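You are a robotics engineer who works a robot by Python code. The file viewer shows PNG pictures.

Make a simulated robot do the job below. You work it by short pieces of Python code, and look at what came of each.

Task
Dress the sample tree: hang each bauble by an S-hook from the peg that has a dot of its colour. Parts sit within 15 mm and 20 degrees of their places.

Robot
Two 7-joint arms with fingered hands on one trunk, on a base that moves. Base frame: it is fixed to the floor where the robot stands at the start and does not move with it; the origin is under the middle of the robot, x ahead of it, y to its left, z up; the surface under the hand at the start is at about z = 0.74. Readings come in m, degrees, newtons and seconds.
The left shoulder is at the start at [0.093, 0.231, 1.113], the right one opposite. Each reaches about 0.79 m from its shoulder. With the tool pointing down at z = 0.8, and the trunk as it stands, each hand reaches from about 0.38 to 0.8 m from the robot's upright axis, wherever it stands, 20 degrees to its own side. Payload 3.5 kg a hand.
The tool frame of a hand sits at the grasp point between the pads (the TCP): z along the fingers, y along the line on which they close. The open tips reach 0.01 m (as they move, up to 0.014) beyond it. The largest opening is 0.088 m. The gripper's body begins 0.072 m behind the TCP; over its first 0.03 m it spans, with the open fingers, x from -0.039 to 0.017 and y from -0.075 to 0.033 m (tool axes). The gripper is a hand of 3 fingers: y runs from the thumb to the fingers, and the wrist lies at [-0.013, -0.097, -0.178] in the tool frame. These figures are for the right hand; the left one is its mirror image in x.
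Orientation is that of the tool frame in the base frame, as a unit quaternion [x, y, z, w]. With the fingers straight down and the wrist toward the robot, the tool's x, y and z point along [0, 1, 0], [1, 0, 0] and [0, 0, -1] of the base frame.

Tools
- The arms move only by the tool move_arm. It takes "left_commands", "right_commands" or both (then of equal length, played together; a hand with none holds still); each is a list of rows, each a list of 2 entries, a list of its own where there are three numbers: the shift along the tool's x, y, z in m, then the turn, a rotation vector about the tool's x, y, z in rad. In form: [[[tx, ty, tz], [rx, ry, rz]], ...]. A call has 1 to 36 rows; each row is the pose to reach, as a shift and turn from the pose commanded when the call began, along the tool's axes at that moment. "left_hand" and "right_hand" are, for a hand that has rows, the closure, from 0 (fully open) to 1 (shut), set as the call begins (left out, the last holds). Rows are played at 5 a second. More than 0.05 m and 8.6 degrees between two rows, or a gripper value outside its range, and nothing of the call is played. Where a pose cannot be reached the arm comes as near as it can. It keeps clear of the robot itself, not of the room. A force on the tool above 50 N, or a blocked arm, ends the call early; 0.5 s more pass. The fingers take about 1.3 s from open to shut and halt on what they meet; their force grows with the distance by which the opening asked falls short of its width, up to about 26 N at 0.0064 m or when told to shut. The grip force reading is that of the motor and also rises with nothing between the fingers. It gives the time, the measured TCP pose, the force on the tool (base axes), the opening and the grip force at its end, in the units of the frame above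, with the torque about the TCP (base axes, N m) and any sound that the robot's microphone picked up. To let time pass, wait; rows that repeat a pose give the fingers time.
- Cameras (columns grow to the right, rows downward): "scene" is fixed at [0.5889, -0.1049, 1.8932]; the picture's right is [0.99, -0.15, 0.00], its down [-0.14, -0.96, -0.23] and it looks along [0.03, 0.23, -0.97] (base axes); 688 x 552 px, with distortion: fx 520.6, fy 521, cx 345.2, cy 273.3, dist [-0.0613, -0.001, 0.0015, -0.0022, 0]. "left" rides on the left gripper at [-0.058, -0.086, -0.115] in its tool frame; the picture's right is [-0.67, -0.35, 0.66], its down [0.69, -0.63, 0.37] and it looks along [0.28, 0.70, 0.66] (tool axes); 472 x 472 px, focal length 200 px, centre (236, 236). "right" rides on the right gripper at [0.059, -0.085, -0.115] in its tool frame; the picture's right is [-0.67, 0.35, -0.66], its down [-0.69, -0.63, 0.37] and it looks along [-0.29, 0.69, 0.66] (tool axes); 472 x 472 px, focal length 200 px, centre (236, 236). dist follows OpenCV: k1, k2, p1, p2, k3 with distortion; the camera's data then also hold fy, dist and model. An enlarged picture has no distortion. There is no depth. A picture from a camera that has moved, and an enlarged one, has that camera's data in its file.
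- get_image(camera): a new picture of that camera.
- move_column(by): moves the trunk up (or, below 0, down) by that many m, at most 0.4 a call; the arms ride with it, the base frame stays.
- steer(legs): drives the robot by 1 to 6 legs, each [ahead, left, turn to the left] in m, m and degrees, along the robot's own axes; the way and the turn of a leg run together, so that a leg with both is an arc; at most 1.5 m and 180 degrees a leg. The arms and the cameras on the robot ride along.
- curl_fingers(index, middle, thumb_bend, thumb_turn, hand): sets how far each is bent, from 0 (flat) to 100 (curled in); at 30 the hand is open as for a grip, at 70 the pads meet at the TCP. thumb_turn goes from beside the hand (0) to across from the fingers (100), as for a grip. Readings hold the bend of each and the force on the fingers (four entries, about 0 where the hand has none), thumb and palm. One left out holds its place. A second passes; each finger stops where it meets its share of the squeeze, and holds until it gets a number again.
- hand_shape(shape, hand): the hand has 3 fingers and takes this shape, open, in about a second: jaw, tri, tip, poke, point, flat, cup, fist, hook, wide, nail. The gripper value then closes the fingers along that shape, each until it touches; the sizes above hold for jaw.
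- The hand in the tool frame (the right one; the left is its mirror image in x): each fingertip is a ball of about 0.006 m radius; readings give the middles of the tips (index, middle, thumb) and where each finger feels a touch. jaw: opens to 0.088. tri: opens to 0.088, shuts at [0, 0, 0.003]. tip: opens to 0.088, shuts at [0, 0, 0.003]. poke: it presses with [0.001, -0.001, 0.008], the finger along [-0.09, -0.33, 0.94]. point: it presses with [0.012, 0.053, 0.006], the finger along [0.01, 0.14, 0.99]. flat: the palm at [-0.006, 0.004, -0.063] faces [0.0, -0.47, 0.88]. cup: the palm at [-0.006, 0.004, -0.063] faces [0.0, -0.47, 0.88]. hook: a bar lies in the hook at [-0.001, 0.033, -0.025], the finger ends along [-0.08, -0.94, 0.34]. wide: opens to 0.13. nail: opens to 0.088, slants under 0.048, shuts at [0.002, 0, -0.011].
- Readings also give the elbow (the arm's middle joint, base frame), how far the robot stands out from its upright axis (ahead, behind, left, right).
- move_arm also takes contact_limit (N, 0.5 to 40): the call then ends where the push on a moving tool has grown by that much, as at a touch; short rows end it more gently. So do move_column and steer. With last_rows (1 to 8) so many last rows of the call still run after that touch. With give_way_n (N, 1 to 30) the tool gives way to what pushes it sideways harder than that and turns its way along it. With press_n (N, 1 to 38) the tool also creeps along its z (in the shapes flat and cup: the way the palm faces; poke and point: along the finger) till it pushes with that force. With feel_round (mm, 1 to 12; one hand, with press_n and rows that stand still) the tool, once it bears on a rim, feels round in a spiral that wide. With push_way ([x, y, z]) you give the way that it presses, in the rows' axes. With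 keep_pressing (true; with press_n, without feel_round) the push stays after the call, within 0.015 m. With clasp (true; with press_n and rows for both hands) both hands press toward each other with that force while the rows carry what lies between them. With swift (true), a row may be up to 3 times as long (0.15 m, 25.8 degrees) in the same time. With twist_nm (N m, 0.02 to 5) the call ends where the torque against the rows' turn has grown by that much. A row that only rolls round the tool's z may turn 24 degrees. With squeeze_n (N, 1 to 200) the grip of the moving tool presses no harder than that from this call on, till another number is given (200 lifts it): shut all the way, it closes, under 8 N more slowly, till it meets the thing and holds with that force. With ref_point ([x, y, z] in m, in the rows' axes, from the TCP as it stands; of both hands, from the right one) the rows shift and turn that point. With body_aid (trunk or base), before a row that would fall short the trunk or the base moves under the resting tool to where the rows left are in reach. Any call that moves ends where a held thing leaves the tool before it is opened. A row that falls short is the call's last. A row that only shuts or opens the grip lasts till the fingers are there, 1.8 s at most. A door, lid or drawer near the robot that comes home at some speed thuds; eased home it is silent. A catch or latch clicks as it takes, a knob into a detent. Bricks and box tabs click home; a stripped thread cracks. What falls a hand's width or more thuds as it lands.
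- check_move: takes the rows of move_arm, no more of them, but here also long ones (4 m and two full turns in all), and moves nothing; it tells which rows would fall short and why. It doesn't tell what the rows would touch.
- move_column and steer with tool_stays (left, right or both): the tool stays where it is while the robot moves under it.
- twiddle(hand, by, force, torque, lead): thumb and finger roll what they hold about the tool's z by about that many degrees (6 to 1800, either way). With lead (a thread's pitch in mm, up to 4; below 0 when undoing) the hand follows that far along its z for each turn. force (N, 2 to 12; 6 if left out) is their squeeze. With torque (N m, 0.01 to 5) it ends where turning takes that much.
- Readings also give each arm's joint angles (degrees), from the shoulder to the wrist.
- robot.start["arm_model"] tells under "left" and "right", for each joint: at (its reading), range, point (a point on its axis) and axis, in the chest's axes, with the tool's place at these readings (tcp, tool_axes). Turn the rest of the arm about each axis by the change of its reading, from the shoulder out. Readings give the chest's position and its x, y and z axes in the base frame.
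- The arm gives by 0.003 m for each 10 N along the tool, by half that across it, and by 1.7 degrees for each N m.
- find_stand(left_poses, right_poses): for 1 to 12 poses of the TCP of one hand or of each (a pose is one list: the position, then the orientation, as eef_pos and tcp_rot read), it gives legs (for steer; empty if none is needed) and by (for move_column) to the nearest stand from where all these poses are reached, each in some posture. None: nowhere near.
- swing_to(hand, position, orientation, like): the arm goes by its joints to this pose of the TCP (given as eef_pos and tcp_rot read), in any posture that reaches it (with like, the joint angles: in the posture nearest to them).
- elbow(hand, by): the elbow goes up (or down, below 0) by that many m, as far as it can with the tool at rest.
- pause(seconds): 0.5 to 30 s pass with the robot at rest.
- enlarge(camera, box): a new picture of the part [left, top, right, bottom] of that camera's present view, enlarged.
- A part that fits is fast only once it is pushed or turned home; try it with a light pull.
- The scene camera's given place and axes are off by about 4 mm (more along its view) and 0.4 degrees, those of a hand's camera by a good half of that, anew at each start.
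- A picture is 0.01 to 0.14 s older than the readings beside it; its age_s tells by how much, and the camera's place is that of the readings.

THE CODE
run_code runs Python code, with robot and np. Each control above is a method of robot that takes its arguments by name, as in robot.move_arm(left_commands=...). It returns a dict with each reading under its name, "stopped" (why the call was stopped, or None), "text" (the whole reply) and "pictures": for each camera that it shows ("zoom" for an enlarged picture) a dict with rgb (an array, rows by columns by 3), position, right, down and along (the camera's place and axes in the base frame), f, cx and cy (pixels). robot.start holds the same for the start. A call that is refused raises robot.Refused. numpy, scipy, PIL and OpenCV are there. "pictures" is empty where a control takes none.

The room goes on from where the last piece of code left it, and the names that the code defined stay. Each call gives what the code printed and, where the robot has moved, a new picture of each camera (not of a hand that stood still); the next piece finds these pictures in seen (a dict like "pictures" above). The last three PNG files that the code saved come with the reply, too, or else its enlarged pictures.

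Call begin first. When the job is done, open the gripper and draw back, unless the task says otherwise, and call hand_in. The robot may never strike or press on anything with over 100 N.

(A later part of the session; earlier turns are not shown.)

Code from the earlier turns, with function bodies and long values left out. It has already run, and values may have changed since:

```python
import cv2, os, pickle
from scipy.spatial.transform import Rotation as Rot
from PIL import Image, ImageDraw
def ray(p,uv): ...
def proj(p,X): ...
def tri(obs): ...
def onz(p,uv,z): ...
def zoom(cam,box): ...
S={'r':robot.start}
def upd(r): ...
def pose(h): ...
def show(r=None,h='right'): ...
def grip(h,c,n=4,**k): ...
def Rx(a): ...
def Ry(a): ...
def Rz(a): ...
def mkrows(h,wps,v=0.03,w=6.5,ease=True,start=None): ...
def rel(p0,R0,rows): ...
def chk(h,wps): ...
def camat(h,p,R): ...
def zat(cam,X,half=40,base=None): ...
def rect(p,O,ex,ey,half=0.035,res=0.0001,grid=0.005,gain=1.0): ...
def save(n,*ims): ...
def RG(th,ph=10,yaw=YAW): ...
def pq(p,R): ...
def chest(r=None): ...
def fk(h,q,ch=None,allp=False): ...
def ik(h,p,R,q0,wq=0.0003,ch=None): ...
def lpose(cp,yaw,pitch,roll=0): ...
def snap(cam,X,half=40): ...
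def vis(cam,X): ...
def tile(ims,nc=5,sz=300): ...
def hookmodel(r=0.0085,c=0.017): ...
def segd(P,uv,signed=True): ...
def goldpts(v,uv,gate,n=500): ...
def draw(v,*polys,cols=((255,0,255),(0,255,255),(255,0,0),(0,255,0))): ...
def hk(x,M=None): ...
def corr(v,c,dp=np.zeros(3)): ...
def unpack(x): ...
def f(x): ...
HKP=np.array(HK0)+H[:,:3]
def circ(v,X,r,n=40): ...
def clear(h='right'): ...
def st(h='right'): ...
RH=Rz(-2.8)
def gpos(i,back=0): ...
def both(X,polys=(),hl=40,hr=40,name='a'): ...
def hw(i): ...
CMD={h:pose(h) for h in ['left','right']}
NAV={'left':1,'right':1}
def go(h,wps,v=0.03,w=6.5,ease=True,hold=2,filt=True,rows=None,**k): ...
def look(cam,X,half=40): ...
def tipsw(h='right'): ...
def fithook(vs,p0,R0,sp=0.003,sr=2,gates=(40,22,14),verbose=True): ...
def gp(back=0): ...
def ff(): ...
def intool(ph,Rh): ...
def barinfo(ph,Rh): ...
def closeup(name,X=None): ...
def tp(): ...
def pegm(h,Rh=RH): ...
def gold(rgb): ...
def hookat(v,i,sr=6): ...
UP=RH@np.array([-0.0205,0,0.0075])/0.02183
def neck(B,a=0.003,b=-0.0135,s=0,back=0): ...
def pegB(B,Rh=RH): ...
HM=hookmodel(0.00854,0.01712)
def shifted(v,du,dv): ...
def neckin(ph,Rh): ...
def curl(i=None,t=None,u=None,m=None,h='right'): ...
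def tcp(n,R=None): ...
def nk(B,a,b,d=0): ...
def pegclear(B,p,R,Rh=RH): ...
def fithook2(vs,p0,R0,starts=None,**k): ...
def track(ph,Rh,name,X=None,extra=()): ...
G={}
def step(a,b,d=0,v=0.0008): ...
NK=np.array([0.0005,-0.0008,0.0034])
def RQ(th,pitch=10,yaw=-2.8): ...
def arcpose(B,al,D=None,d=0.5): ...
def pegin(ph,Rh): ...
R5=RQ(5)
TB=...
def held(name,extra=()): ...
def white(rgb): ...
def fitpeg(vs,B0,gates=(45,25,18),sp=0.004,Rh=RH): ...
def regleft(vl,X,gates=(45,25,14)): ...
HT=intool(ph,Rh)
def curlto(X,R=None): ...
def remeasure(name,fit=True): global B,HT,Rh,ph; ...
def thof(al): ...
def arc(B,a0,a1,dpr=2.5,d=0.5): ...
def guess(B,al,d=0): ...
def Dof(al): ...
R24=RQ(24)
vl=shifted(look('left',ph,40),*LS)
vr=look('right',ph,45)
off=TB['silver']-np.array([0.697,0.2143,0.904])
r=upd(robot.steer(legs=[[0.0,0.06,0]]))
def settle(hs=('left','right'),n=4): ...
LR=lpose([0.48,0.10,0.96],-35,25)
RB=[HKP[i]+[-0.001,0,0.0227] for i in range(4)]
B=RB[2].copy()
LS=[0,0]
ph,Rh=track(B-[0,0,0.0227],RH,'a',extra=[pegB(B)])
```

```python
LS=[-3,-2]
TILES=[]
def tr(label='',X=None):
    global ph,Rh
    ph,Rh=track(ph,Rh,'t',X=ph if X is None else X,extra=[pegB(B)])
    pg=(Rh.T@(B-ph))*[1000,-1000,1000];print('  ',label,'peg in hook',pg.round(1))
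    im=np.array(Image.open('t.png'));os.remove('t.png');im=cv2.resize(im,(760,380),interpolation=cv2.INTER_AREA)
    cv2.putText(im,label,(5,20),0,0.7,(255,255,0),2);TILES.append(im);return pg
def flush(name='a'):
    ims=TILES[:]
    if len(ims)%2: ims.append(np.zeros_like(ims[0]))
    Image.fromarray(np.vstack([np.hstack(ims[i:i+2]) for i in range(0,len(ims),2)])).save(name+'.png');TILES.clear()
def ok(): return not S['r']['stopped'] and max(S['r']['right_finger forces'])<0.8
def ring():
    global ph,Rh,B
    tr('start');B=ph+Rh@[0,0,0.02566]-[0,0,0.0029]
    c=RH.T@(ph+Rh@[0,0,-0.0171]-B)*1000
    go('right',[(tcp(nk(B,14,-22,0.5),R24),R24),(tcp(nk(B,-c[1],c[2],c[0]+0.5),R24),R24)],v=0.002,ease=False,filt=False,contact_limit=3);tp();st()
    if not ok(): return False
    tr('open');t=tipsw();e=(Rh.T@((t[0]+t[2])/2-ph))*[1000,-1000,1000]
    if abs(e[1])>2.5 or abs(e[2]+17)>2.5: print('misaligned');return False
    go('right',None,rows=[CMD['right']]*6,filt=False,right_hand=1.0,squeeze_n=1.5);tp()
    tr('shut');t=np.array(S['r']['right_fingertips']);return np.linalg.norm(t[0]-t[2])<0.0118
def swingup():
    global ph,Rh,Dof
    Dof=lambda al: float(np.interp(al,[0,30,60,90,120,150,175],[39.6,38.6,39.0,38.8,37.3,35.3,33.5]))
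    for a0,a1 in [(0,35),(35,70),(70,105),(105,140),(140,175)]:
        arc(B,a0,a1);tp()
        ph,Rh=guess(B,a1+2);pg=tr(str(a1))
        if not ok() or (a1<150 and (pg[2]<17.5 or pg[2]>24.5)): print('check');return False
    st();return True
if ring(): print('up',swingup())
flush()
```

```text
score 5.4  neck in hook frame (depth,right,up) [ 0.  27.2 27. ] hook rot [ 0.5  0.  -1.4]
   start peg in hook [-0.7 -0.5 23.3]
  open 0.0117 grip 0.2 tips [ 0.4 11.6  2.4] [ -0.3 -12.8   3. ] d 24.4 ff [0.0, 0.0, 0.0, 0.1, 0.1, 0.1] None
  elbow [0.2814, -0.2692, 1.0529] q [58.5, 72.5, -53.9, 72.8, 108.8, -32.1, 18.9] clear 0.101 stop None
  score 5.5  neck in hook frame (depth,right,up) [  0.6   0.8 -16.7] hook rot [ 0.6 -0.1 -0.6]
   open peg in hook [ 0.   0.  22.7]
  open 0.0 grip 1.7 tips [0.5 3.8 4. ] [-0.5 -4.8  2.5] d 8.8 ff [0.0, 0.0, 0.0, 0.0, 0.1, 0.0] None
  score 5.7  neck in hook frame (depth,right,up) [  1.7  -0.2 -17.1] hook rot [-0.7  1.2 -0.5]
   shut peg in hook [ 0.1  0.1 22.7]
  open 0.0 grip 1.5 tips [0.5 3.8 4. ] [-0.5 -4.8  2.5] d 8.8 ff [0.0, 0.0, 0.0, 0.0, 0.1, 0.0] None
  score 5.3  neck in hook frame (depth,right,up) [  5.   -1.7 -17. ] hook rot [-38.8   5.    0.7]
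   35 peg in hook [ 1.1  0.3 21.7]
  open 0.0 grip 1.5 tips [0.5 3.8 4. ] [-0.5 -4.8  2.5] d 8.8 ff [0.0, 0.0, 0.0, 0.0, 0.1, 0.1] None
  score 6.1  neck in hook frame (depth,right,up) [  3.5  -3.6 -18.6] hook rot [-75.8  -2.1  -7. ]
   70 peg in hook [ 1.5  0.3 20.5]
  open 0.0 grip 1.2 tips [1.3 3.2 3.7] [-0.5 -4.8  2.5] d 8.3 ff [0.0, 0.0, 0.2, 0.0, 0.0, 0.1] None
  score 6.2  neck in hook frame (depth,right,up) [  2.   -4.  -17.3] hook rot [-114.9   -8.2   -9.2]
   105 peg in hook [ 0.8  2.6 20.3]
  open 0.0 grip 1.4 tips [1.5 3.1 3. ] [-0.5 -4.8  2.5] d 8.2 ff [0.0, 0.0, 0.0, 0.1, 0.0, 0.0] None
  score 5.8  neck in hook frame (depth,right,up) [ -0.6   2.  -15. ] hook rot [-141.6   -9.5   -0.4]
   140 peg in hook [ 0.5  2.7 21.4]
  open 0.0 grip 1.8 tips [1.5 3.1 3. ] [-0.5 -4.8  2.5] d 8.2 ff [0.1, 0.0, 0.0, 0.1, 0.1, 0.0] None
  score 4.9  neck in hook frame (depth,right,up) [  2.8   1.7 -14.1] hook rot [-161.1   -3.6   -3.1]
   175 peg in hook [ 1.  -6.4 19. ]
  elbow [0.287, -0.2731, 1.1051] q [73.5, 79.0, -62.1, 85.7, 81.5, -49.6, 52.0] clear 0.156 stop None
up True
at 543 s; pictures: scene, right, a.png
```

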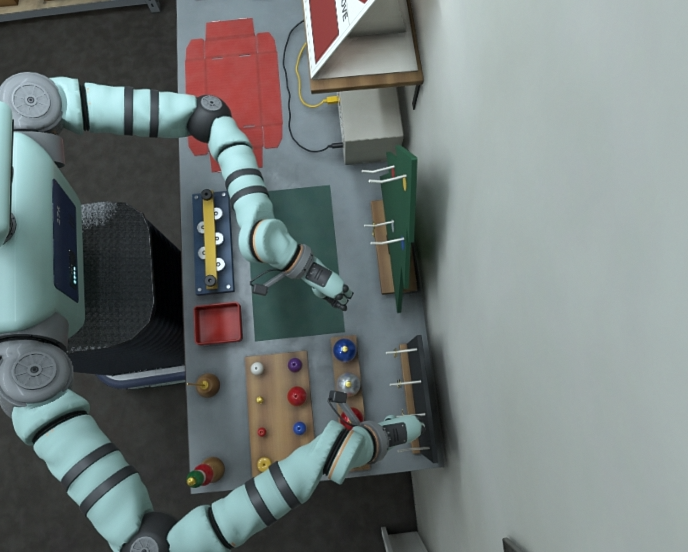

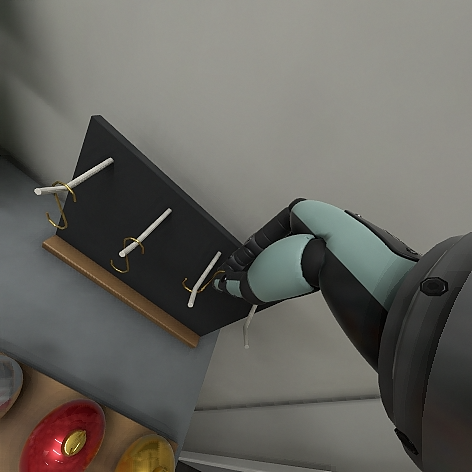

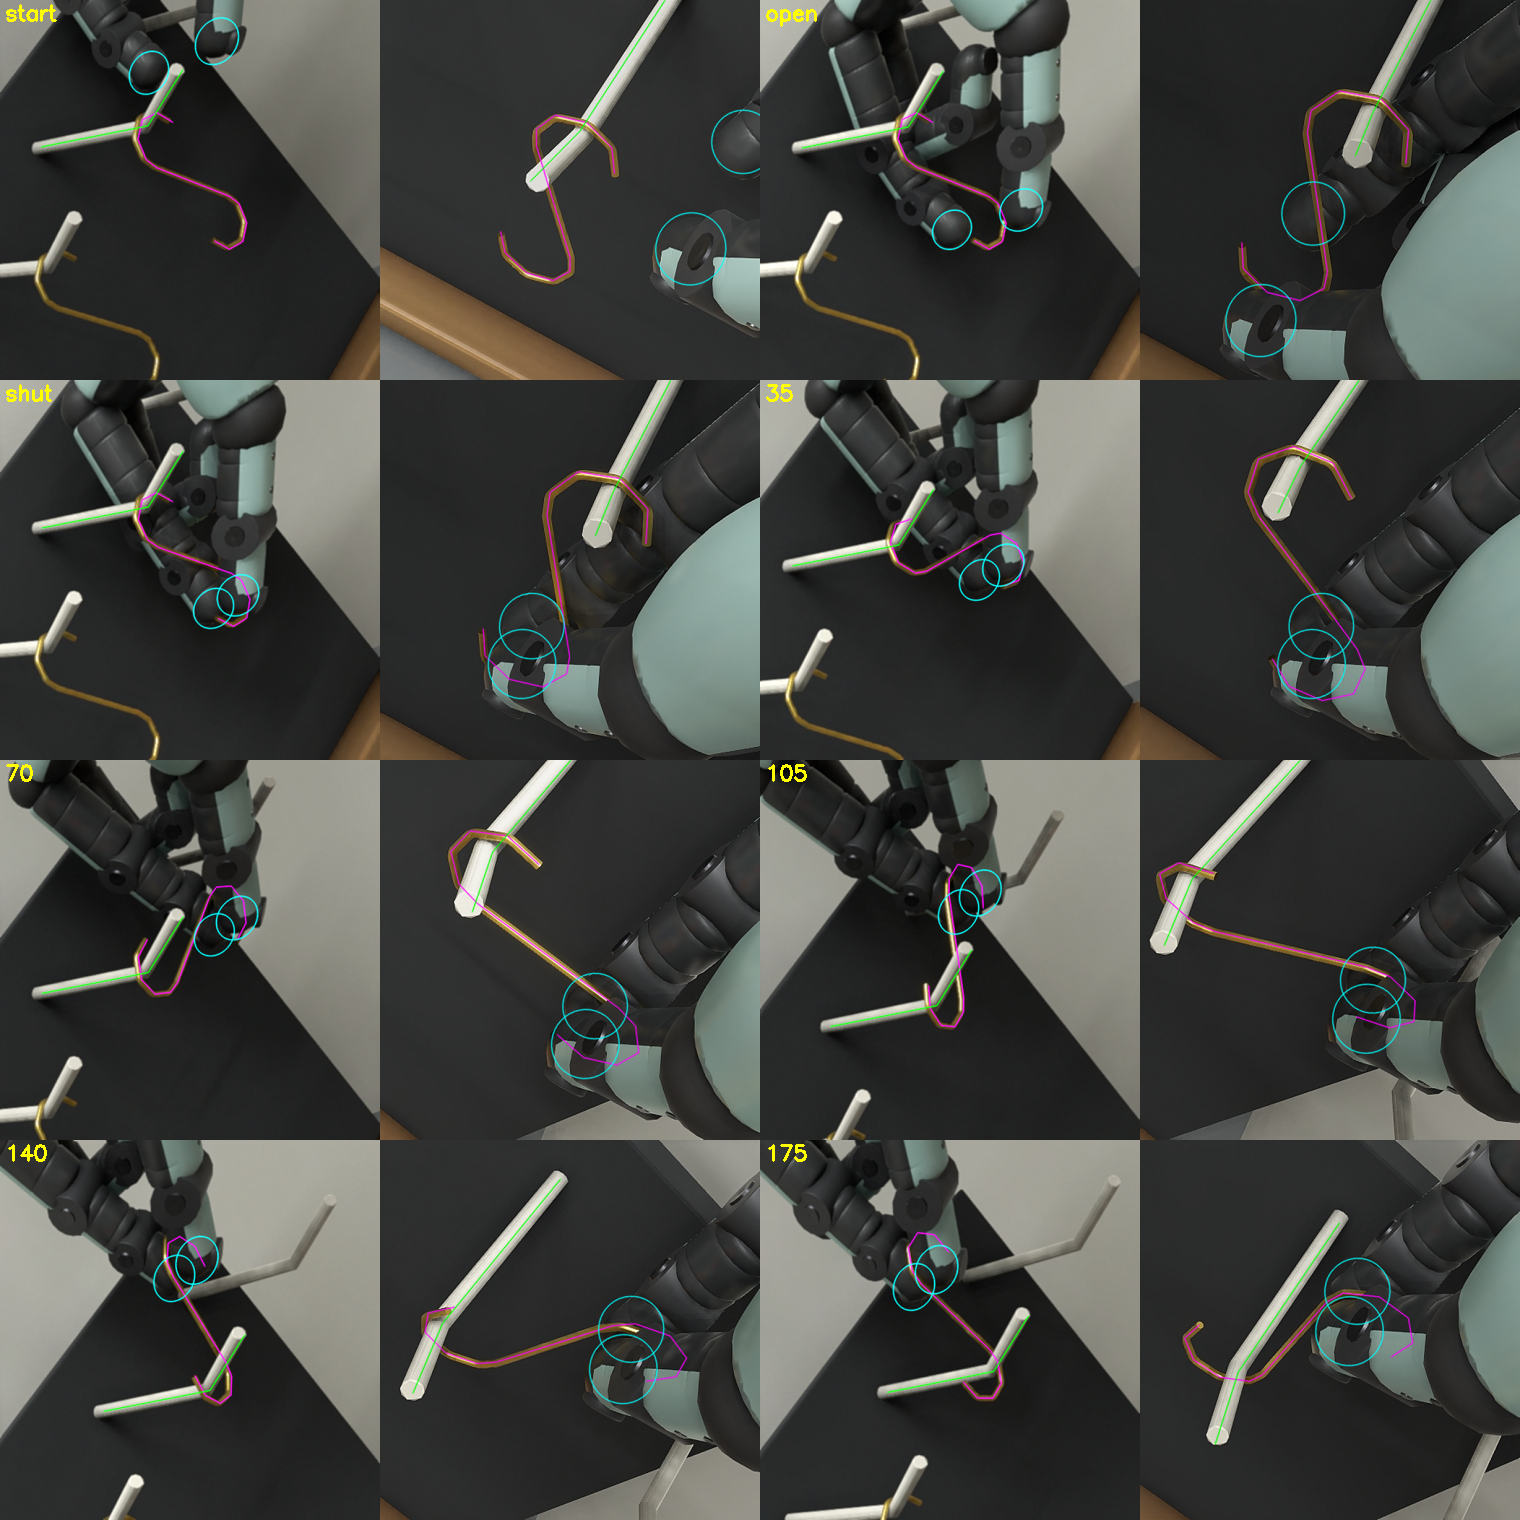

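```python
def rem(label,fit=True):
    global HT,B,ph,Rh
    p,R=CMD['right'];ph,Rh=p+R@HT[0],R@HT[1];tr(label);HT=intool(ph,Rh)
    if fit: B=fitpeg([G['vl'],G['vr']],B,gates=(25,18),sp=0.002)
    c=ph+Rh@[0,0,-0.0171];s_=(c-B)@UP;e=RH.T@(c-B-UP*s_)*1000;print('  curl centre: along',round(s_*1000,1),'right',round(-e[1],1),'up',round(e[2],1));return np.hypot(e[1],e[2])
def drawoff():
    global Rh,HT
    Rh=Rh@Rx(180);HT=intool(ph,Rh)
    for k in range(3):
        go('right',[curlto(B)],v=0.001,filt=False);e=rem('centre',fit=False)
        if e<2: break
    else: return False
    go('right',[curlto(B+UP*0.014)],v=0.0015,filt=False);e=rem('14',fit=False)
    if e>3 or not ok(): return False
    go('right',[curlto(B+UP*0.036)],v=0.002,filt=False);rem('36',fit=False);tp();return True
print(drawoff());flush()
```

```text
score 6.0  neck in hook frame (depth,right,up) [ 0.9 -2.8 14.7] hook rot [20.5 -0.6  2.2]
   centre peg in hook [ -1.1  -0.7 -16.5]
  curl centre: along -1.3 right 0.4 up -0.4
  score 5.4  neck in hook frame (depth,right,up) [ 0.9 -2.9 14.8] hook rot [20.6 -0.9  2.7]
   14 peg in hook [ 12.9   2.3 -21.6]
  curl centre: along 13.8 right 0.0 up -0.0
  score 4.8  neck in hook frame (depth,right,up) [ 2.7 -1.5 13.6] hook rot [19.2 -2.5  3. ]
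   36 peg in hook [ 34.1   6.6 -31.1]
  curl centre: along 37.4 right -0.1 up 0.7
  open 0.0 grip 1.5 tips [1.5 3.1 3. ] [-0.5 -4.8  2.5] d 8.2 ff [0.1, 0.0, 0.0, 0.1, 0.0, 0.0] None
True
at 553 s; pictures: scene, right, a.png
```

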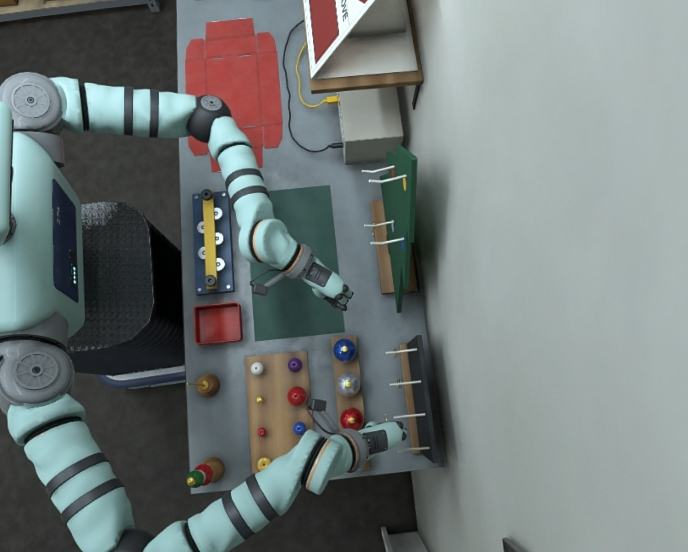

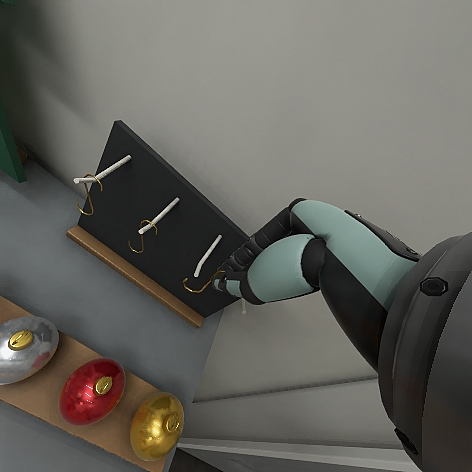

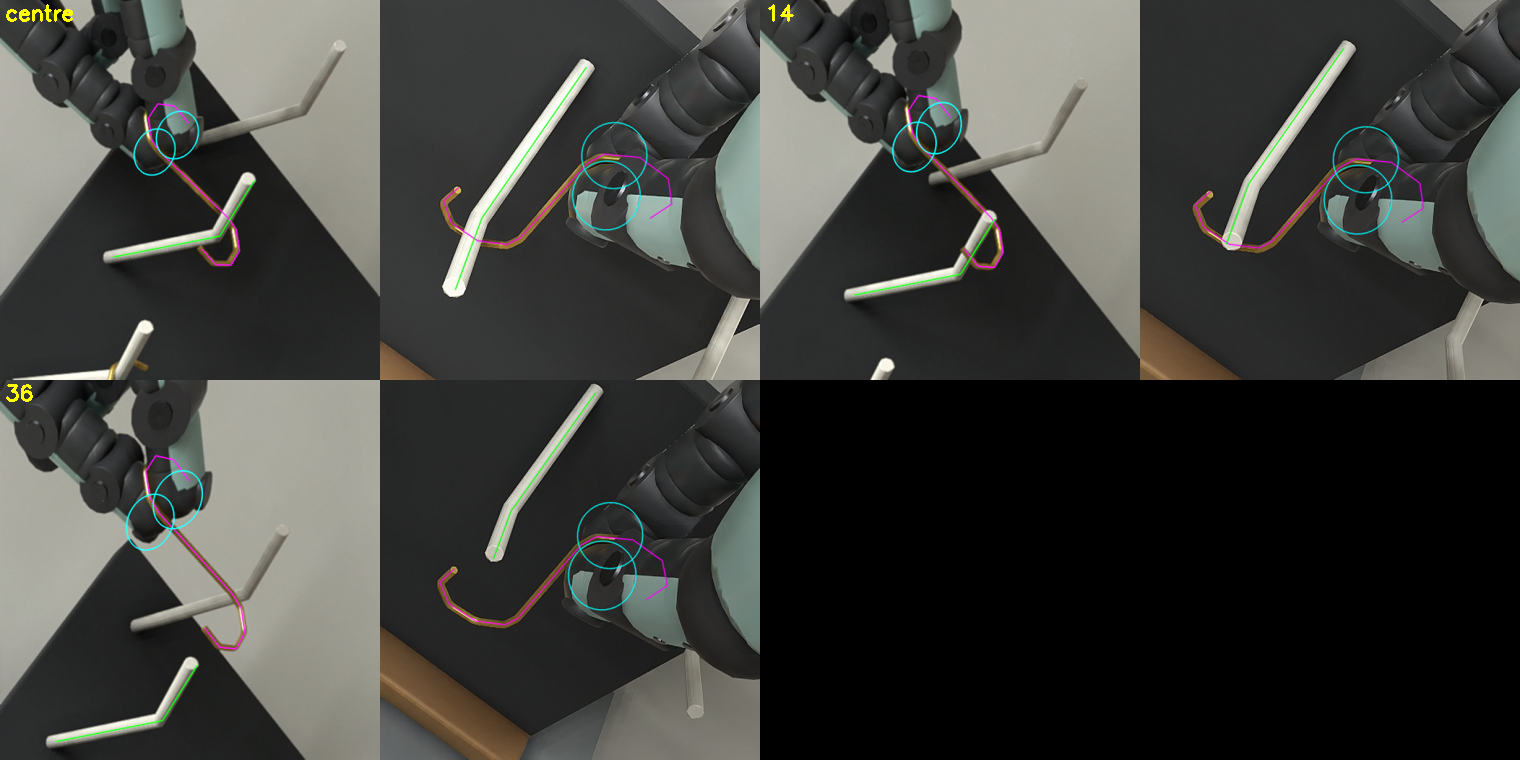

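```python
def carry(key,L,via):
    global B,LS,ph,Rh,HT
    B=TB[key].copy()
    print(proj(camat('left',*L),[B,B+[0,0,0.04],B+[0,-0.04,0],B+[0,0,-0.04]]).round())
    t=chk('left',via+[L]);print(t.split('\n')[0])
    if 'every row' not in t: return
    go('left',via+[L],v=0.02);st('left')
    p=CMD['right'][0]
    go('right',[(np.array([0.62,p[1]+0.03,0.97]),R5)],v=0.008)
    q=tcp(nk(B,8,45,-55),R5)
    go('right',[(np.array([0.62,q[1]-0.06,q[2]]),R5)],v=0.016);st()
    go('right',[(q,R5)],v=0.008);st();tp()
    settle(n=2)
    p,R=CMD['right'];ph,Rh=p+R@HT[0],R@HT[1]
    vr0=look('right',ph,45);ph,Rh=fithook([vr0],ph,Rh,sp=0.0005,sr=4)
    vh=look('left',ph,40);LS=list(regleft(vh,HM@Rh.T+ph));print('LS',LS)
    tr('held');HT=intool(ph,Rh)
    vl=shifted(look('left',B+[0.005,0,0.005],40),*LS);vr=look('right',B+[0.005,0,0.005],45)
    B=fitpeg([vl,vr],B);print(B)
    TILES.append(cv2.resize(np.hstack([draw(v,pegB(B)) for v in (vl,vr)]),(760,380),interpolation=cv2.INTER_AREA))
carry('red',lpose([0.46,0.40,1.02],-20,25),[lpose([0.43,0.25,1.02],-28,25)]);flush()
```

```text
[[248. 125.]
 [221.  97.]
 [269.  99.]
 [271. 150.]]
every row is in reach
  elbow [0.2762, 0.7091, 1.0424] q [54.4, 72.3, -39.1, 123.2, 52.7, -59.7, 69.7] clear 0.509 stop None
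  elbow [0.4063, -0.0808, 1.1804] q [108.4, 42.4, -67.9, 97.3, 89.7, -103.2, 115.0] clear 0.204 stop None
  elbow [0.4184, -0.019, 1.1772] q [111.1, 30.4, -68.6, 82.4, 87.0, -101.3, 111.6] clear 0.205 stop None
  open 0.0 grip 1.4 tips [1.5 3.1 3. ] [-0.5 -4.8  2.5] d 8.2 ff [0.1, 0.0, 0.0, 0.1, 0.0, 0.0] None
  fit d [-0.8 -1.7 -0.6] rot [-6.7  0.6  2. ] n [400] rms 2.8
LS [np.float64(-6.174594134147789), np.float64(-2.2679758185114665)]
  score 6.9  neck in hook frame (depth,right,up) [ 3.2 -1.8 14. ] hook rot [12.7 -1.5  5.1]
   held peg in hook [ 57.7   5.3 -33.3]
  peg d [ 2.2 -0.2 -1.9] [600, 600]
[0.6996 0.2799 1.0143]
at 577 s; pictures: scene, right, left, a.png
```

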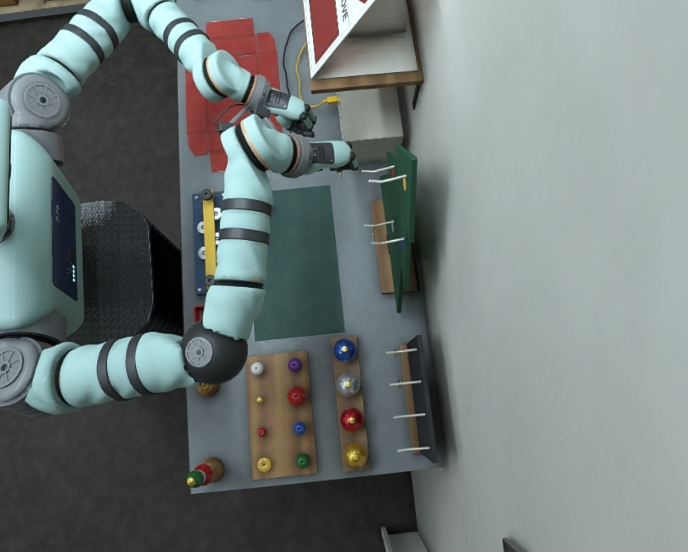

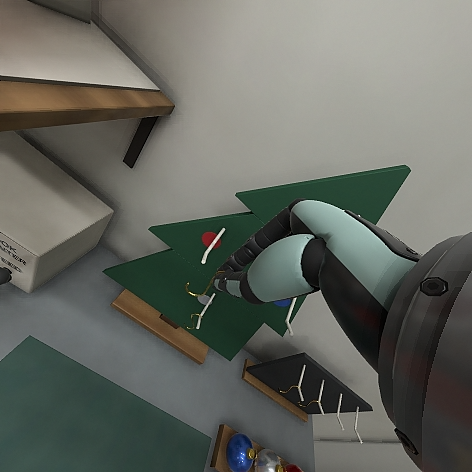

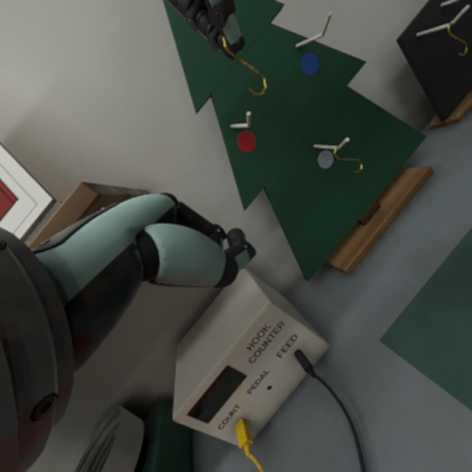

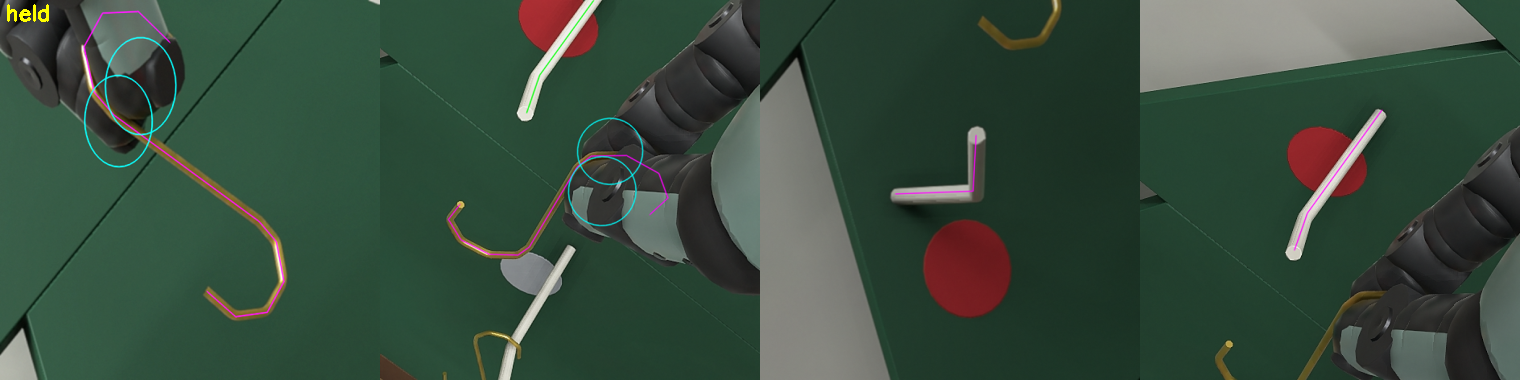

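```python
def slideon():
    go('right',[curlto(B+UP*0.029)],v=0.002,filt=False);e=rem('29')
    if e>2.5:
        go('right',[curlto(B+UP*0.029)],v=0.002,filt=False);e=rem('29')
        if e>2.5: return False
    go('right',[curlto(B+UP*0.014)],v=0.0015,filt=False);e=rem('14')
    if e>3 or not ok(): return False
    go('right',[curlto(B)],v=0.0015,filt=False);e=rem('0')
    return e<3 and ok()
def swingdown():
    global ph,Rh,Dof
    Dof=lambda al: float(np.interp(al,[0,30,60,90,110,120,150,172],[39.6,38.8,38.9,38.9,38.2,37.3,35.0,32.5]))
    n=CMD['right'][0]+CMD['right'][1]@NK;e=RH.T@(n-B)*1000;a_=min(172,180-np.degrees(np.arctan2(-e[1],e[2])));print('neck',e,a_)
    for a0,a1,d in [(a_,145,2),(145,120,2),(120,92,2),(92,62,2),(62,30,2),(30,0,1.5)]:
        arc(B,a0,a1,d=d);tp()
        ph,Rh=guess(B,a1+6);pg=tr(str(a1))
        if not ok() or pg[2]<17.6 or pg[2]>24.5: print('check');return False
    st();return True
if slideon(): print('down',swingdown())
flush()
```

```text
score 5.5  neck in hook frame (depth,right,up) [ 2.9 -1.7 14.1] hook rot [13.5 -2.   4.2]
   29 peg in hook [ 26.1   5.  -27.3]
  peg d [-0.4  0.1 -0.1] [600, 600]
  curl centre: along 28.1 right -0.5 up 0.4
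  score 5.0  neck in hook frame (depth,right,up) [ 2.4 -2.4 14.9] hook rot [13.4 -2.   3.6]
   14 peg in hook [ 12.4   1.3 -21.3]
  peg d [ 0.4 -0.1  0.1] [600, 600]
  curl centre: along 13.5 right 0.4 up -0.8
  score 4.8  neck in hook frame (depth,right,up) [ 2.9 -1.8 14.1] hook rot [13.6 -1.6  4.1]
   0 peg in hook [  0.7   0.7 -17.9]
  peg d [-0.2  0.1  0.1] [600, 600]
  curl centre: along 0.8 right -0.3 up 0.6
neck [ 1.7322 -5.0488 31.0888] 170.7757346611019
  open 0.0 grip 1.4 tips [1.5 3.1 3. ] [-0.5 -4.8  2.5] d 8.2 ff [0.0, 0.0, 0.1, 0.1, 0.0, 0.0] None
  score 6.2  neck in hook frame (depth,right,up) [  3.1  -1.9 -16. ] hook rot [-155.3  -10.2   -2. ]
   145 peg in hook [ 2.2  4.5 19.3]
  open 0.0 grip 1.4 tips [0.3 2.1 3.2] [ 0.1 -3.2  2.2] d 5.4 ff [0.0, 0.0, 0.0, 0.0, 0.1, 0.0] None
  score 5.2  neck in hook frame (depth,right,up) [  1.8  -4.3 -16.6] hook rot [-133.7  -13.8   -8.9]
   120 peg in hook [ 0.2  5.  20.1]
  open 0.0 grip 1.7 tips [0.3 2.1 3.2] [ 0.1 -3.2  2.2] d 5.4 ff [0.1, 0.0, 0.0, 0.1, 0.0, 0.0] None
  score 5.1  neck in hook frame (depth,right,up) [  0.6  -2.4 -17.6] hook rot [-102.7  -10.4   -6.2]
   92 peg in hook [ 0.6  4.5 20.9]
  open 0.0 grip 1.7 tips [0.3 2.1 3.2] [ 0.1 -3.2  2.2] d 5.4 ff [0.1, 0.1, 0.0, 0.0, 0.1, 0.0] None
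  score 4.9  neck in hook frame (depth,right,up) [  1.3  -2.7 -17.7] hook rot [-74.   -6.7 -10. ]
   62 peg in hook [ 0.2  5.1 20.4]
  open 0.0 grip 1.5 tips [0.3 2.1 3.2] [ 0.1 -3.2  2.2] d 5.4 ff [0.0, 0.1, 0.1, 0.0, 0.1, 0.0] None
  score 5.9  neck in hook frame (depth,right,up) [  2.1  -3.2 -18.8] hook rot [-41.8  -6.1  -8.9]
   30 peg in hook [ 2.9  4.2 19. ]
  open 0.0 grip 1.4 tips [0.3 2.1 3.2] [ 0.1 -3.2  2.2] d 5.4 ff [0.1, 0.1, 0.0, 0.0, 0.0, 0.1] None
  score 6.2  neck in hook frame (depth,right,up) [  1.9  -1.7 -17.5] hook rot [-7.3 -5.   0.8]
   0 peg in hook [ 3.6  2.7 21.3]
  elbow [0.4245, -0.047, 1.0918] q [94.7, 30.8, -65.4, 77.4, 65.2, -70.0, 103.0] clear 0.159 stop None
down True
at 607 s; pictures: scene, right, a.png
```

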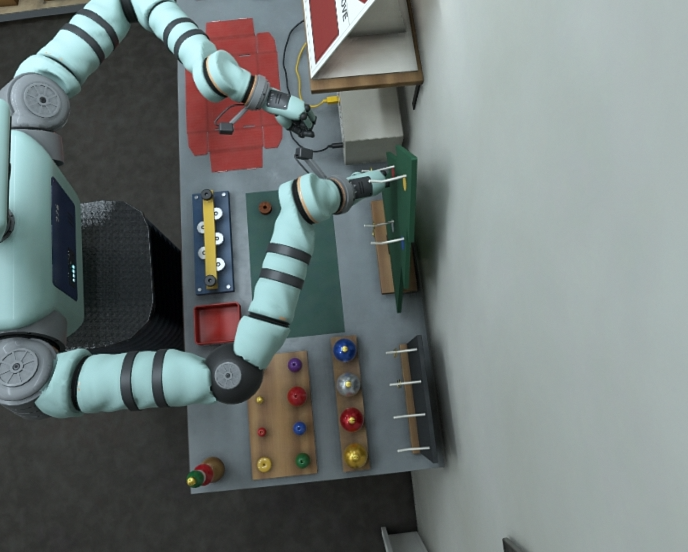

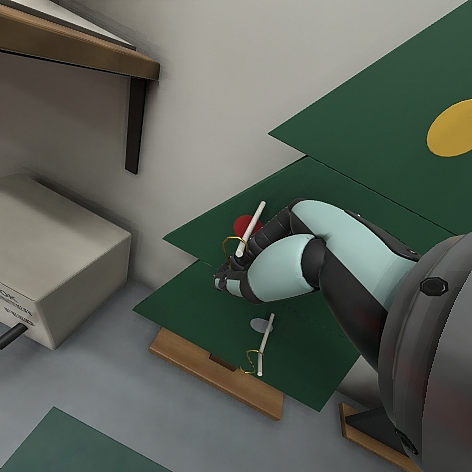

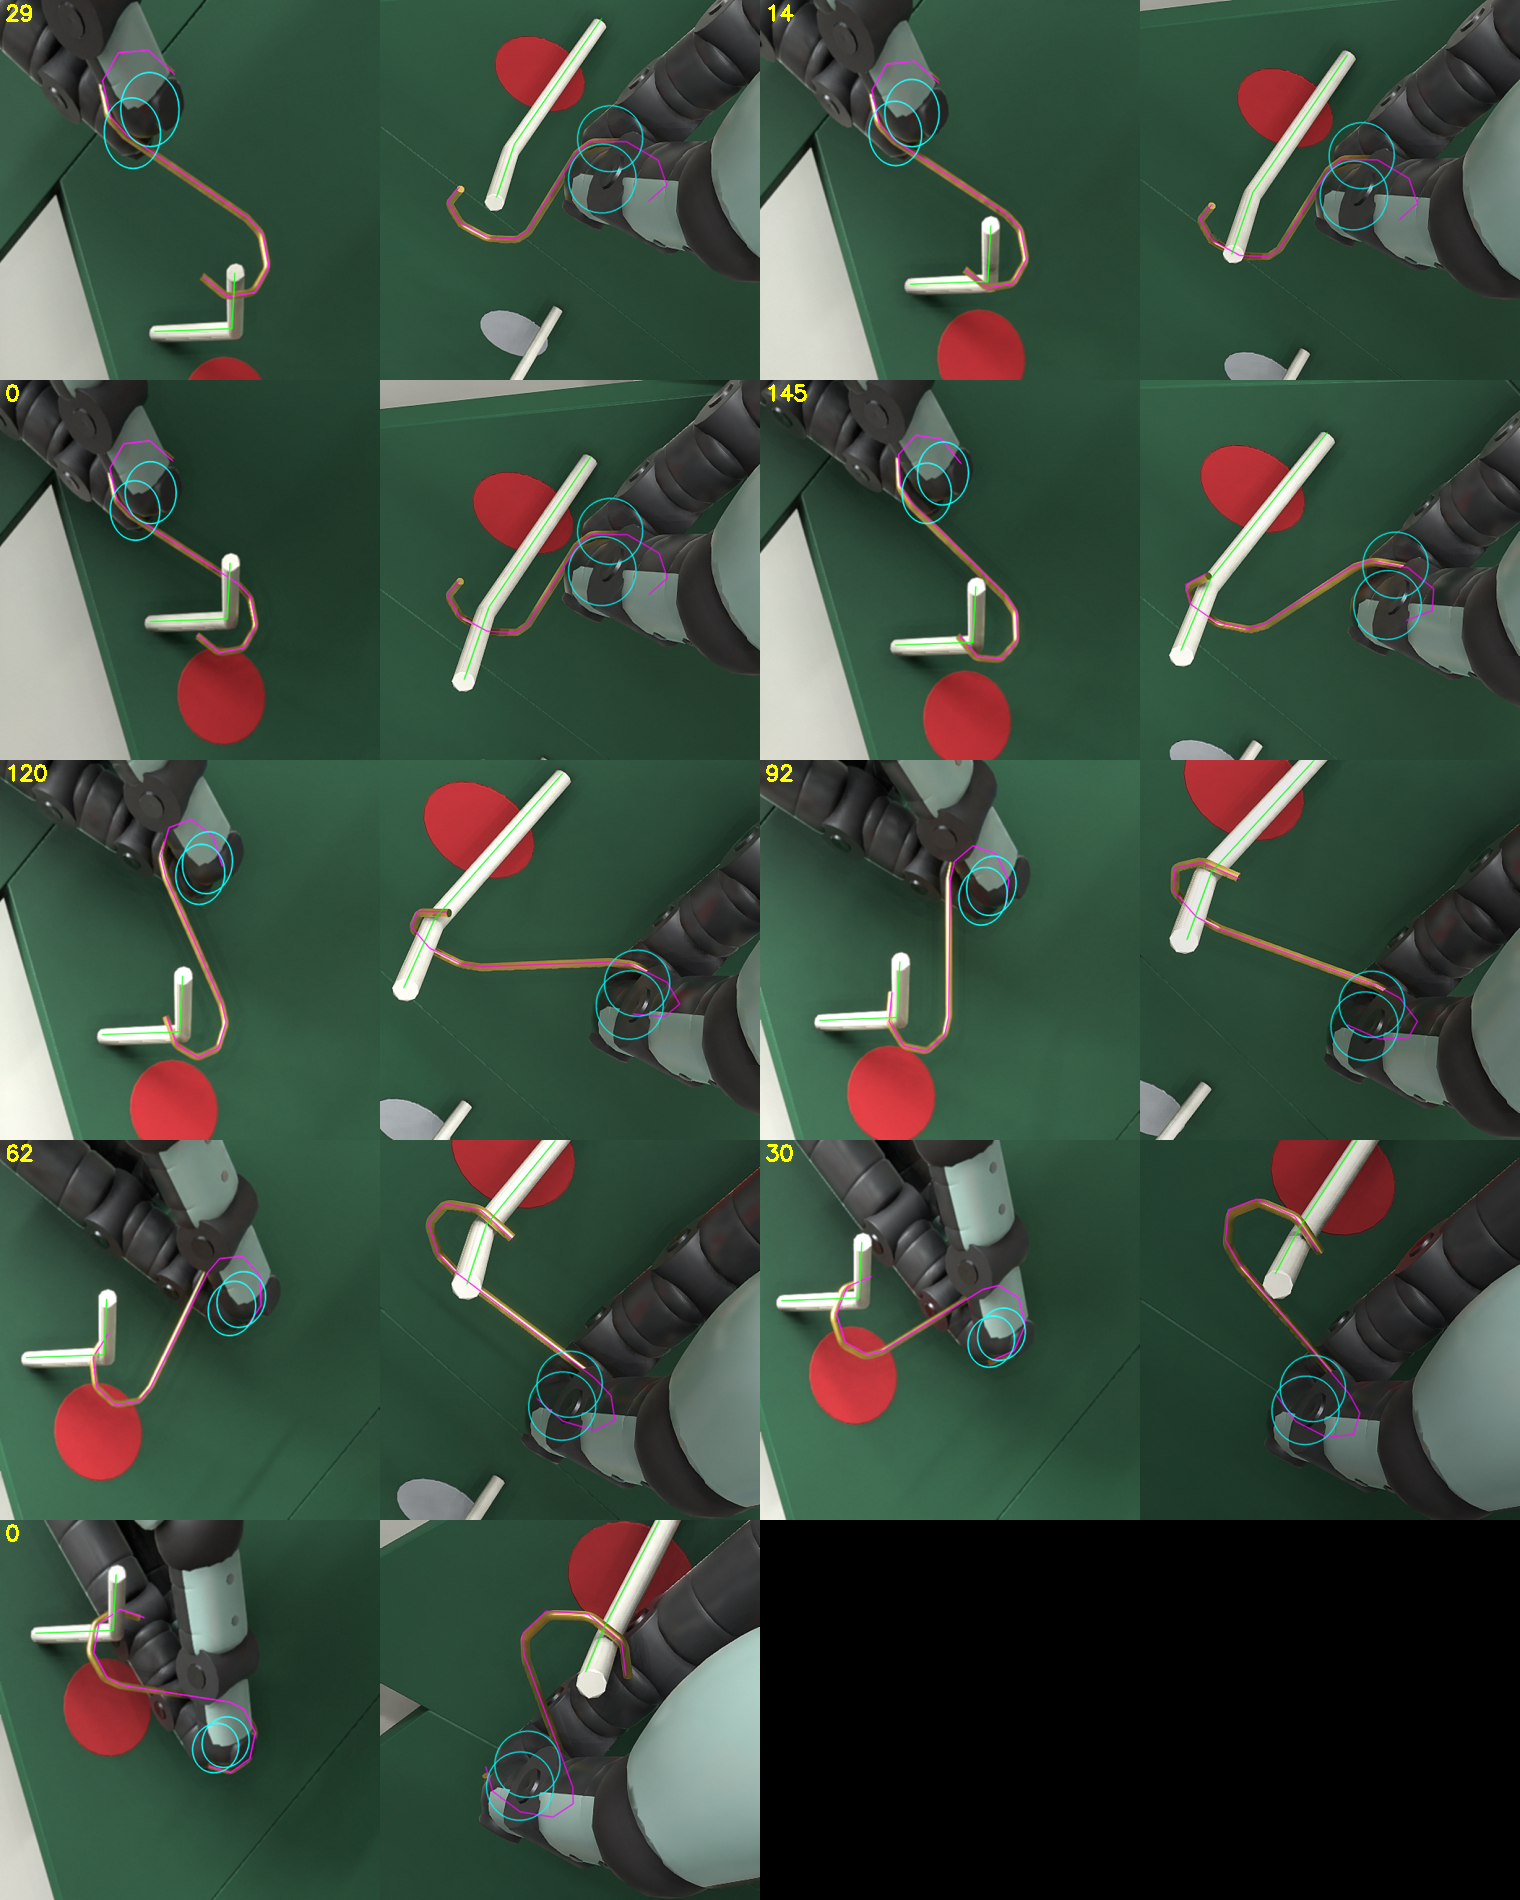

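```python
def release(key):
    global ph,Rh
    TB[key]=B.copy()
    go('right',None,rows=[CMD['right']]*5,filt=False,right_hand=0.85,squeeze_n=5);tp();tr('open')
    t=tipsw();e=(Rh.T@((t[0]+t[2])/2-ph))*1000
    if abs(e[0])>4.5: print('hook is not between the tips');return False
    go('right',[(tcp(nk(B,29,-38,1.5),R24),R24)],v=0.003,filt=False);tp();tr('out')
    go('right',[(tcp(nk(B,34,-32,-70),R24),R24)],v=0.008);st();tr('away');return True
def torack(i,LR):
    global B,ph,Rh,LS
    B=RB[i].copy()
    go('right',[(np.array([0.61,B[1]-0.05,0.98]),R24)],v=0.025);st()
    go('left',[lpose([0.43,0.25,1.02],-28,25),LR],v=0.025);st('left')
    go('right',[(tcp(nk(B,32,50,-25),R24),R24)],v=0.01,w=3);st()
    go('right',[(tcp(nk(B,27,3,0),R24),R24)],v=0.004);st()
    settle(n=2);LS=[-3,-2];ph,Rh=B-[0,0,0.0227],RH;tr('rack')
if release('red'): torack(1,lpose([0.48,0.12,0.96],-33,25))
flush()
```

```text
open 0.0103 grip 0.1 tips [ 0.4 11.6  3.9] [ -0.1 -13.2   2.8] d 24.8 ff [0.0, 0.0, 0.1, 0.1, 0.0, 0.0] None
  score 6.0  neck in hook frame (depth,right,up) [  0.5  -0.9 -15.3] hook rot [-0.4 -1.8  3. ]
   open peg in hook [ 0.3 -1.  24.5]
  open 0.0103 grip 0.2 tips [ 0.4 11.6  3.9] [ -0.1 -13.2   2.8] d 24.8 ff [0.0, 0.1, 0.0, 0.0, 0.0, 0.0] None
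  score 5.0  neck in hook frame (depth,right,up) [ -1.1  28.6 -14. ] hook rot [-0.1 -0.8  4.2]
   out peg in hook [ 0.1 -0.7 24.2]
  elbow [0.4124, -0.1041, 1.0996] q [92.7, 42.1, -65.5, 101.9, 67.1, -81.2, 118.1] clear 0.164 stop None
  score 4.2  neck in hook frame (depth,right,up) [-72.2  30.   -6.4] hook rot [-0.4 -1.3  3.2]
   away peg in hook [ 0.5 -0.2 24.3]
  elbow [0.2053, -0.3036, 1.147] q [63.6, 97.9, -54.5, 101.5, 108.8, -35.7, 39.7] clear 0.195 stop None
  elbow [0.4012, 0.4707, 0.9756] q [74.5, 21.2, -58.7, 91.6, 35.8, -68.0, 73.6] clear 0.273 stop None
  elbow [0.2623, -0.284, 1.116] q [67.9, 83.4, -59.3, 88.5, 102.4, -36.0, 39.4] clear 0.164 stop None
  elbow [0.2882, -0.2678, 1.0795] q [65.7, 75.7, -59.6, 80.3, 100.7, -32.9, 34.2] clear 0.134 stop None
  score 4.7  neck in hook frame (depth,right,up) [ 0.5 26.8 25.7] hook rot [ 0.3 -0.2 -1. ]
   rack peg in hook [ 0.3 -0.5 22.6]
at 640 s; pictures: scene, right, left, a.png
```

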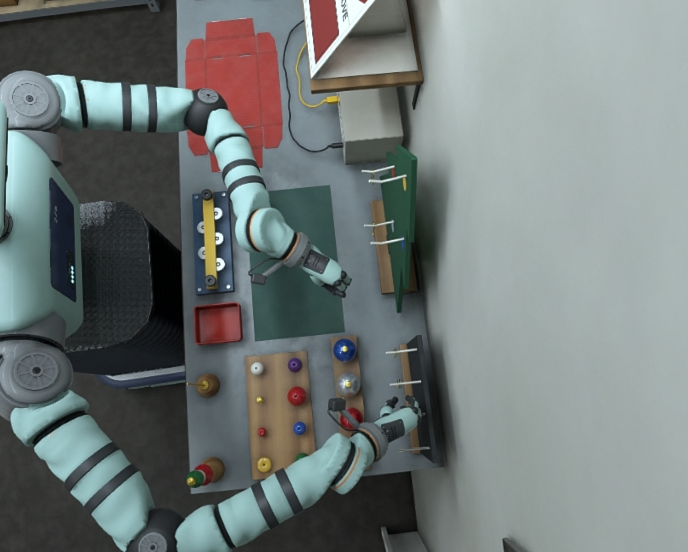

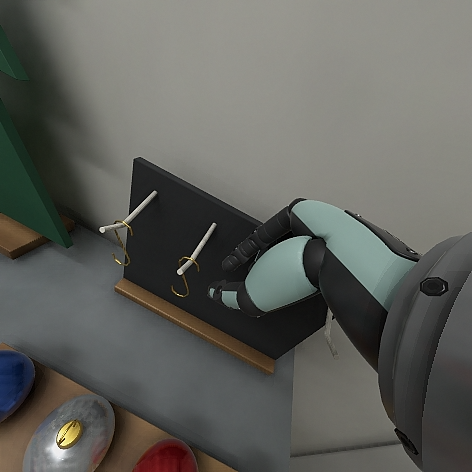

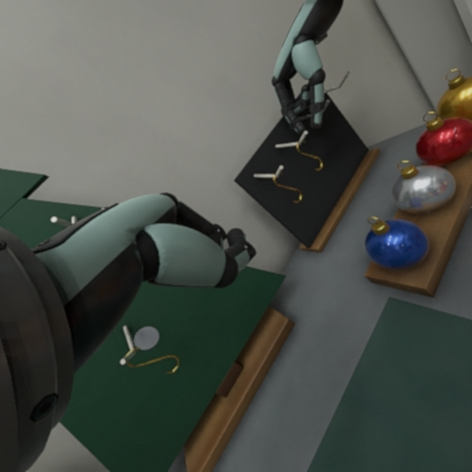

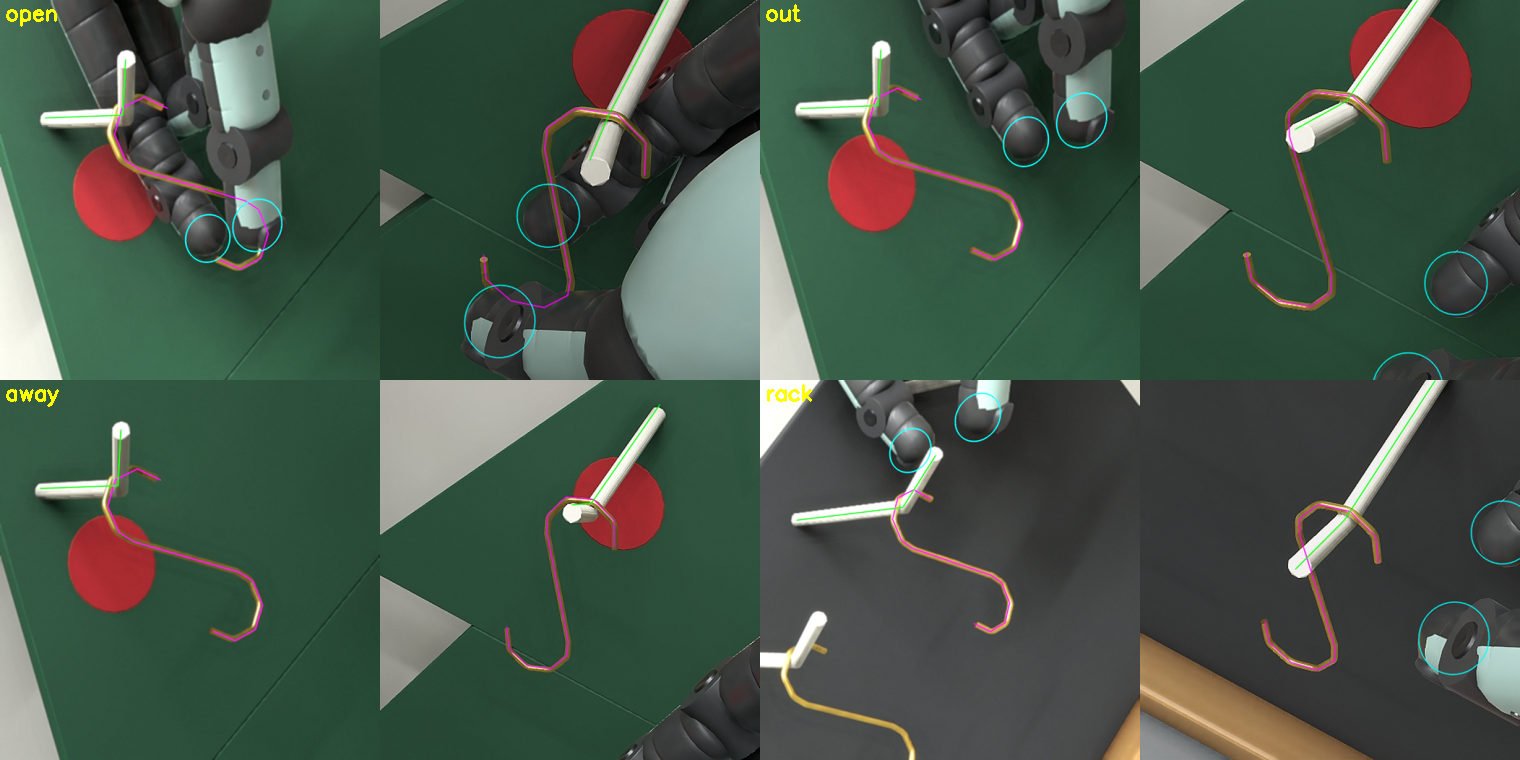

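```python
res=ring() and swingup() and drawoff();print('picked',res);flush()
```

```text
score 4.7  neck in hook frame (depth,right,up) [ 0.4 26.9 25.6] hook rot [ 0.1 -0.1 -0.6]
   start peg in hook [ 0.3 -0.4 22.7]
  open 0.0104 grip 0.0 tips [ 0.4 11.6  3.9] [ -0.1 -13.2   2.8] d 24.8 ff [0.0, 0.0, 0.0, 0.0, 0.0, 0.1] None
  elbow [0.2989, -0.2566, 1.0653] q [65.5, 72.1, -63.9, 80.7, 90.6, -27.2, 41.0] clear 0.112 stop None
  score 5.2  neck in hook frame (depth,right,up) [  0.7   0.4 -16.9] hook rot [-0.  -0.2 -1.3]
   open peg in hook [ 0.3  0.2 23. ]
  open 0.0002 grip 1.4 tips [0.9 3.2 2.6] [-0.4 -5.9  2.5] d 9.2 ff [0.2, 0.0, 0.0, 0.0, 0.0, 0.1] None
  score 5.0  neck in hook frame (depth,right,up) [  4.   -0.4 -16.4] hook rot [-1.6  4.7  0.9]
   shut peg in hook [ 0.8  0.1 22.7]
  open 0.0002 grip 1.0 tips [0.9 3.2 2.6] [-0.4 -5.9  2.5] d 9.2 ff [0.0, 0.0, 0.0, 0.0, 0.0, 0.1] None
  score 4.9  neck in hook frame (depth,right,up) [  3.7  -1.4 -15.6] hook rot [-39.5   5.3  -0.4]
   35 peg in hook [ 0.4  0.9 22.5]
  open 0.0002 grip 1.6 tips [0.9 3.2 2.6] [-0.4 -5.9  2.5] d 9.2 ff [0.0, 0.0, 0.0, 0.0, 0.0, 0.1] None
  score 6.3  neck in hook frame (depth,right,up) [  0.8  -0.8 -17.3] hook rot [-76.4  -4.7  -9.5]
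   70 peg in hook [ 0.2  2.9 21.4]
  open 0.0002 grip 2.1 tips [0.9 3.2 2.6] [-0.4 -5.9  2.5] d 9.2 ff [0.0, 0.0, 0.0, 0.0, 0.0, 0.0] None
  score 6.0  neck in hook frame (depth,right,up) [  0.2  -0.1 -17.1] hook rot [-110.4  -10.9   -9.8]
   105 peg in hook [-0.   3.2 21.1]
  open 0.0002 grip 1.7 tips [0.9 3.2 2.6] [-0.4 -5.9  2.5] d 9.2 ff [0.0, 0.1, 0.1, 0.0, 0.0, 0.1] None
  score 4.9  neck in hook frame (depth,right,up) [  2.6   0.5 -14.9] hook rot [-144.4   -6.1   -1.3]
   140 peg in hook [ 3.2  3.1 21.7]
  open 0.0002 grip 1.3 tips [0.7 2.5 3.2] [-0.4 -5.9  2.5] d 8.5 ff [0.0, 0.1, 0.1, 0.0, 0.1, 0.0] None
  score 5.1  neck in hook frame (depth,right,up) [  2.6   1.9 -14.4] hook rot [-163.7   -1.7   -2.9]
   175 peg in hook [ 1.9 -4.4 18.9]
  elbow [0.3091, -0.2534, 1.1067] q [78.0, 74.6, -65.7, 90.6, 74.5, -55.0, 65.5] clear 0.155 stop None
  score 5.0  neck in hook frame (depth,right,up) [ 2.3 -1.9 14.3] hook rot [17.7 -1.9  2.9]
   centre peg in hook [ -0.2   0.3 -17.1]
  curl centre: along -0.1 right -0.3 up 0.2
  score 5.0  neck in hook frame (depth,right,up) [ 2.1 -1.9 14.3] hook rot [17.6 -1.9  3.9]
   14 peg in hook [ 12.8   2.3 -22. ]
  curl centre: along 13.9 right 0.1 up 0.0
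  score 5.5  neck in hook frame (depth,right,up) [ 3.3 -1.1 13.6] hook rot [16.3 -2.7  4.4]
   36 peg in hook [ 33.7   6.4 -30.9]
  curl centre: along 37.0 right 0.2 up 0.4
  open 0.0002 grip 1.8 tips [0.7 2.5 3.2] [-0.4 -5.9  2.5] d 8.5 ff [0.0, 0.0, 0.0, 0.0, 0.0, 0.1] None
picked True
at 674 s; pictures: scene, right
```

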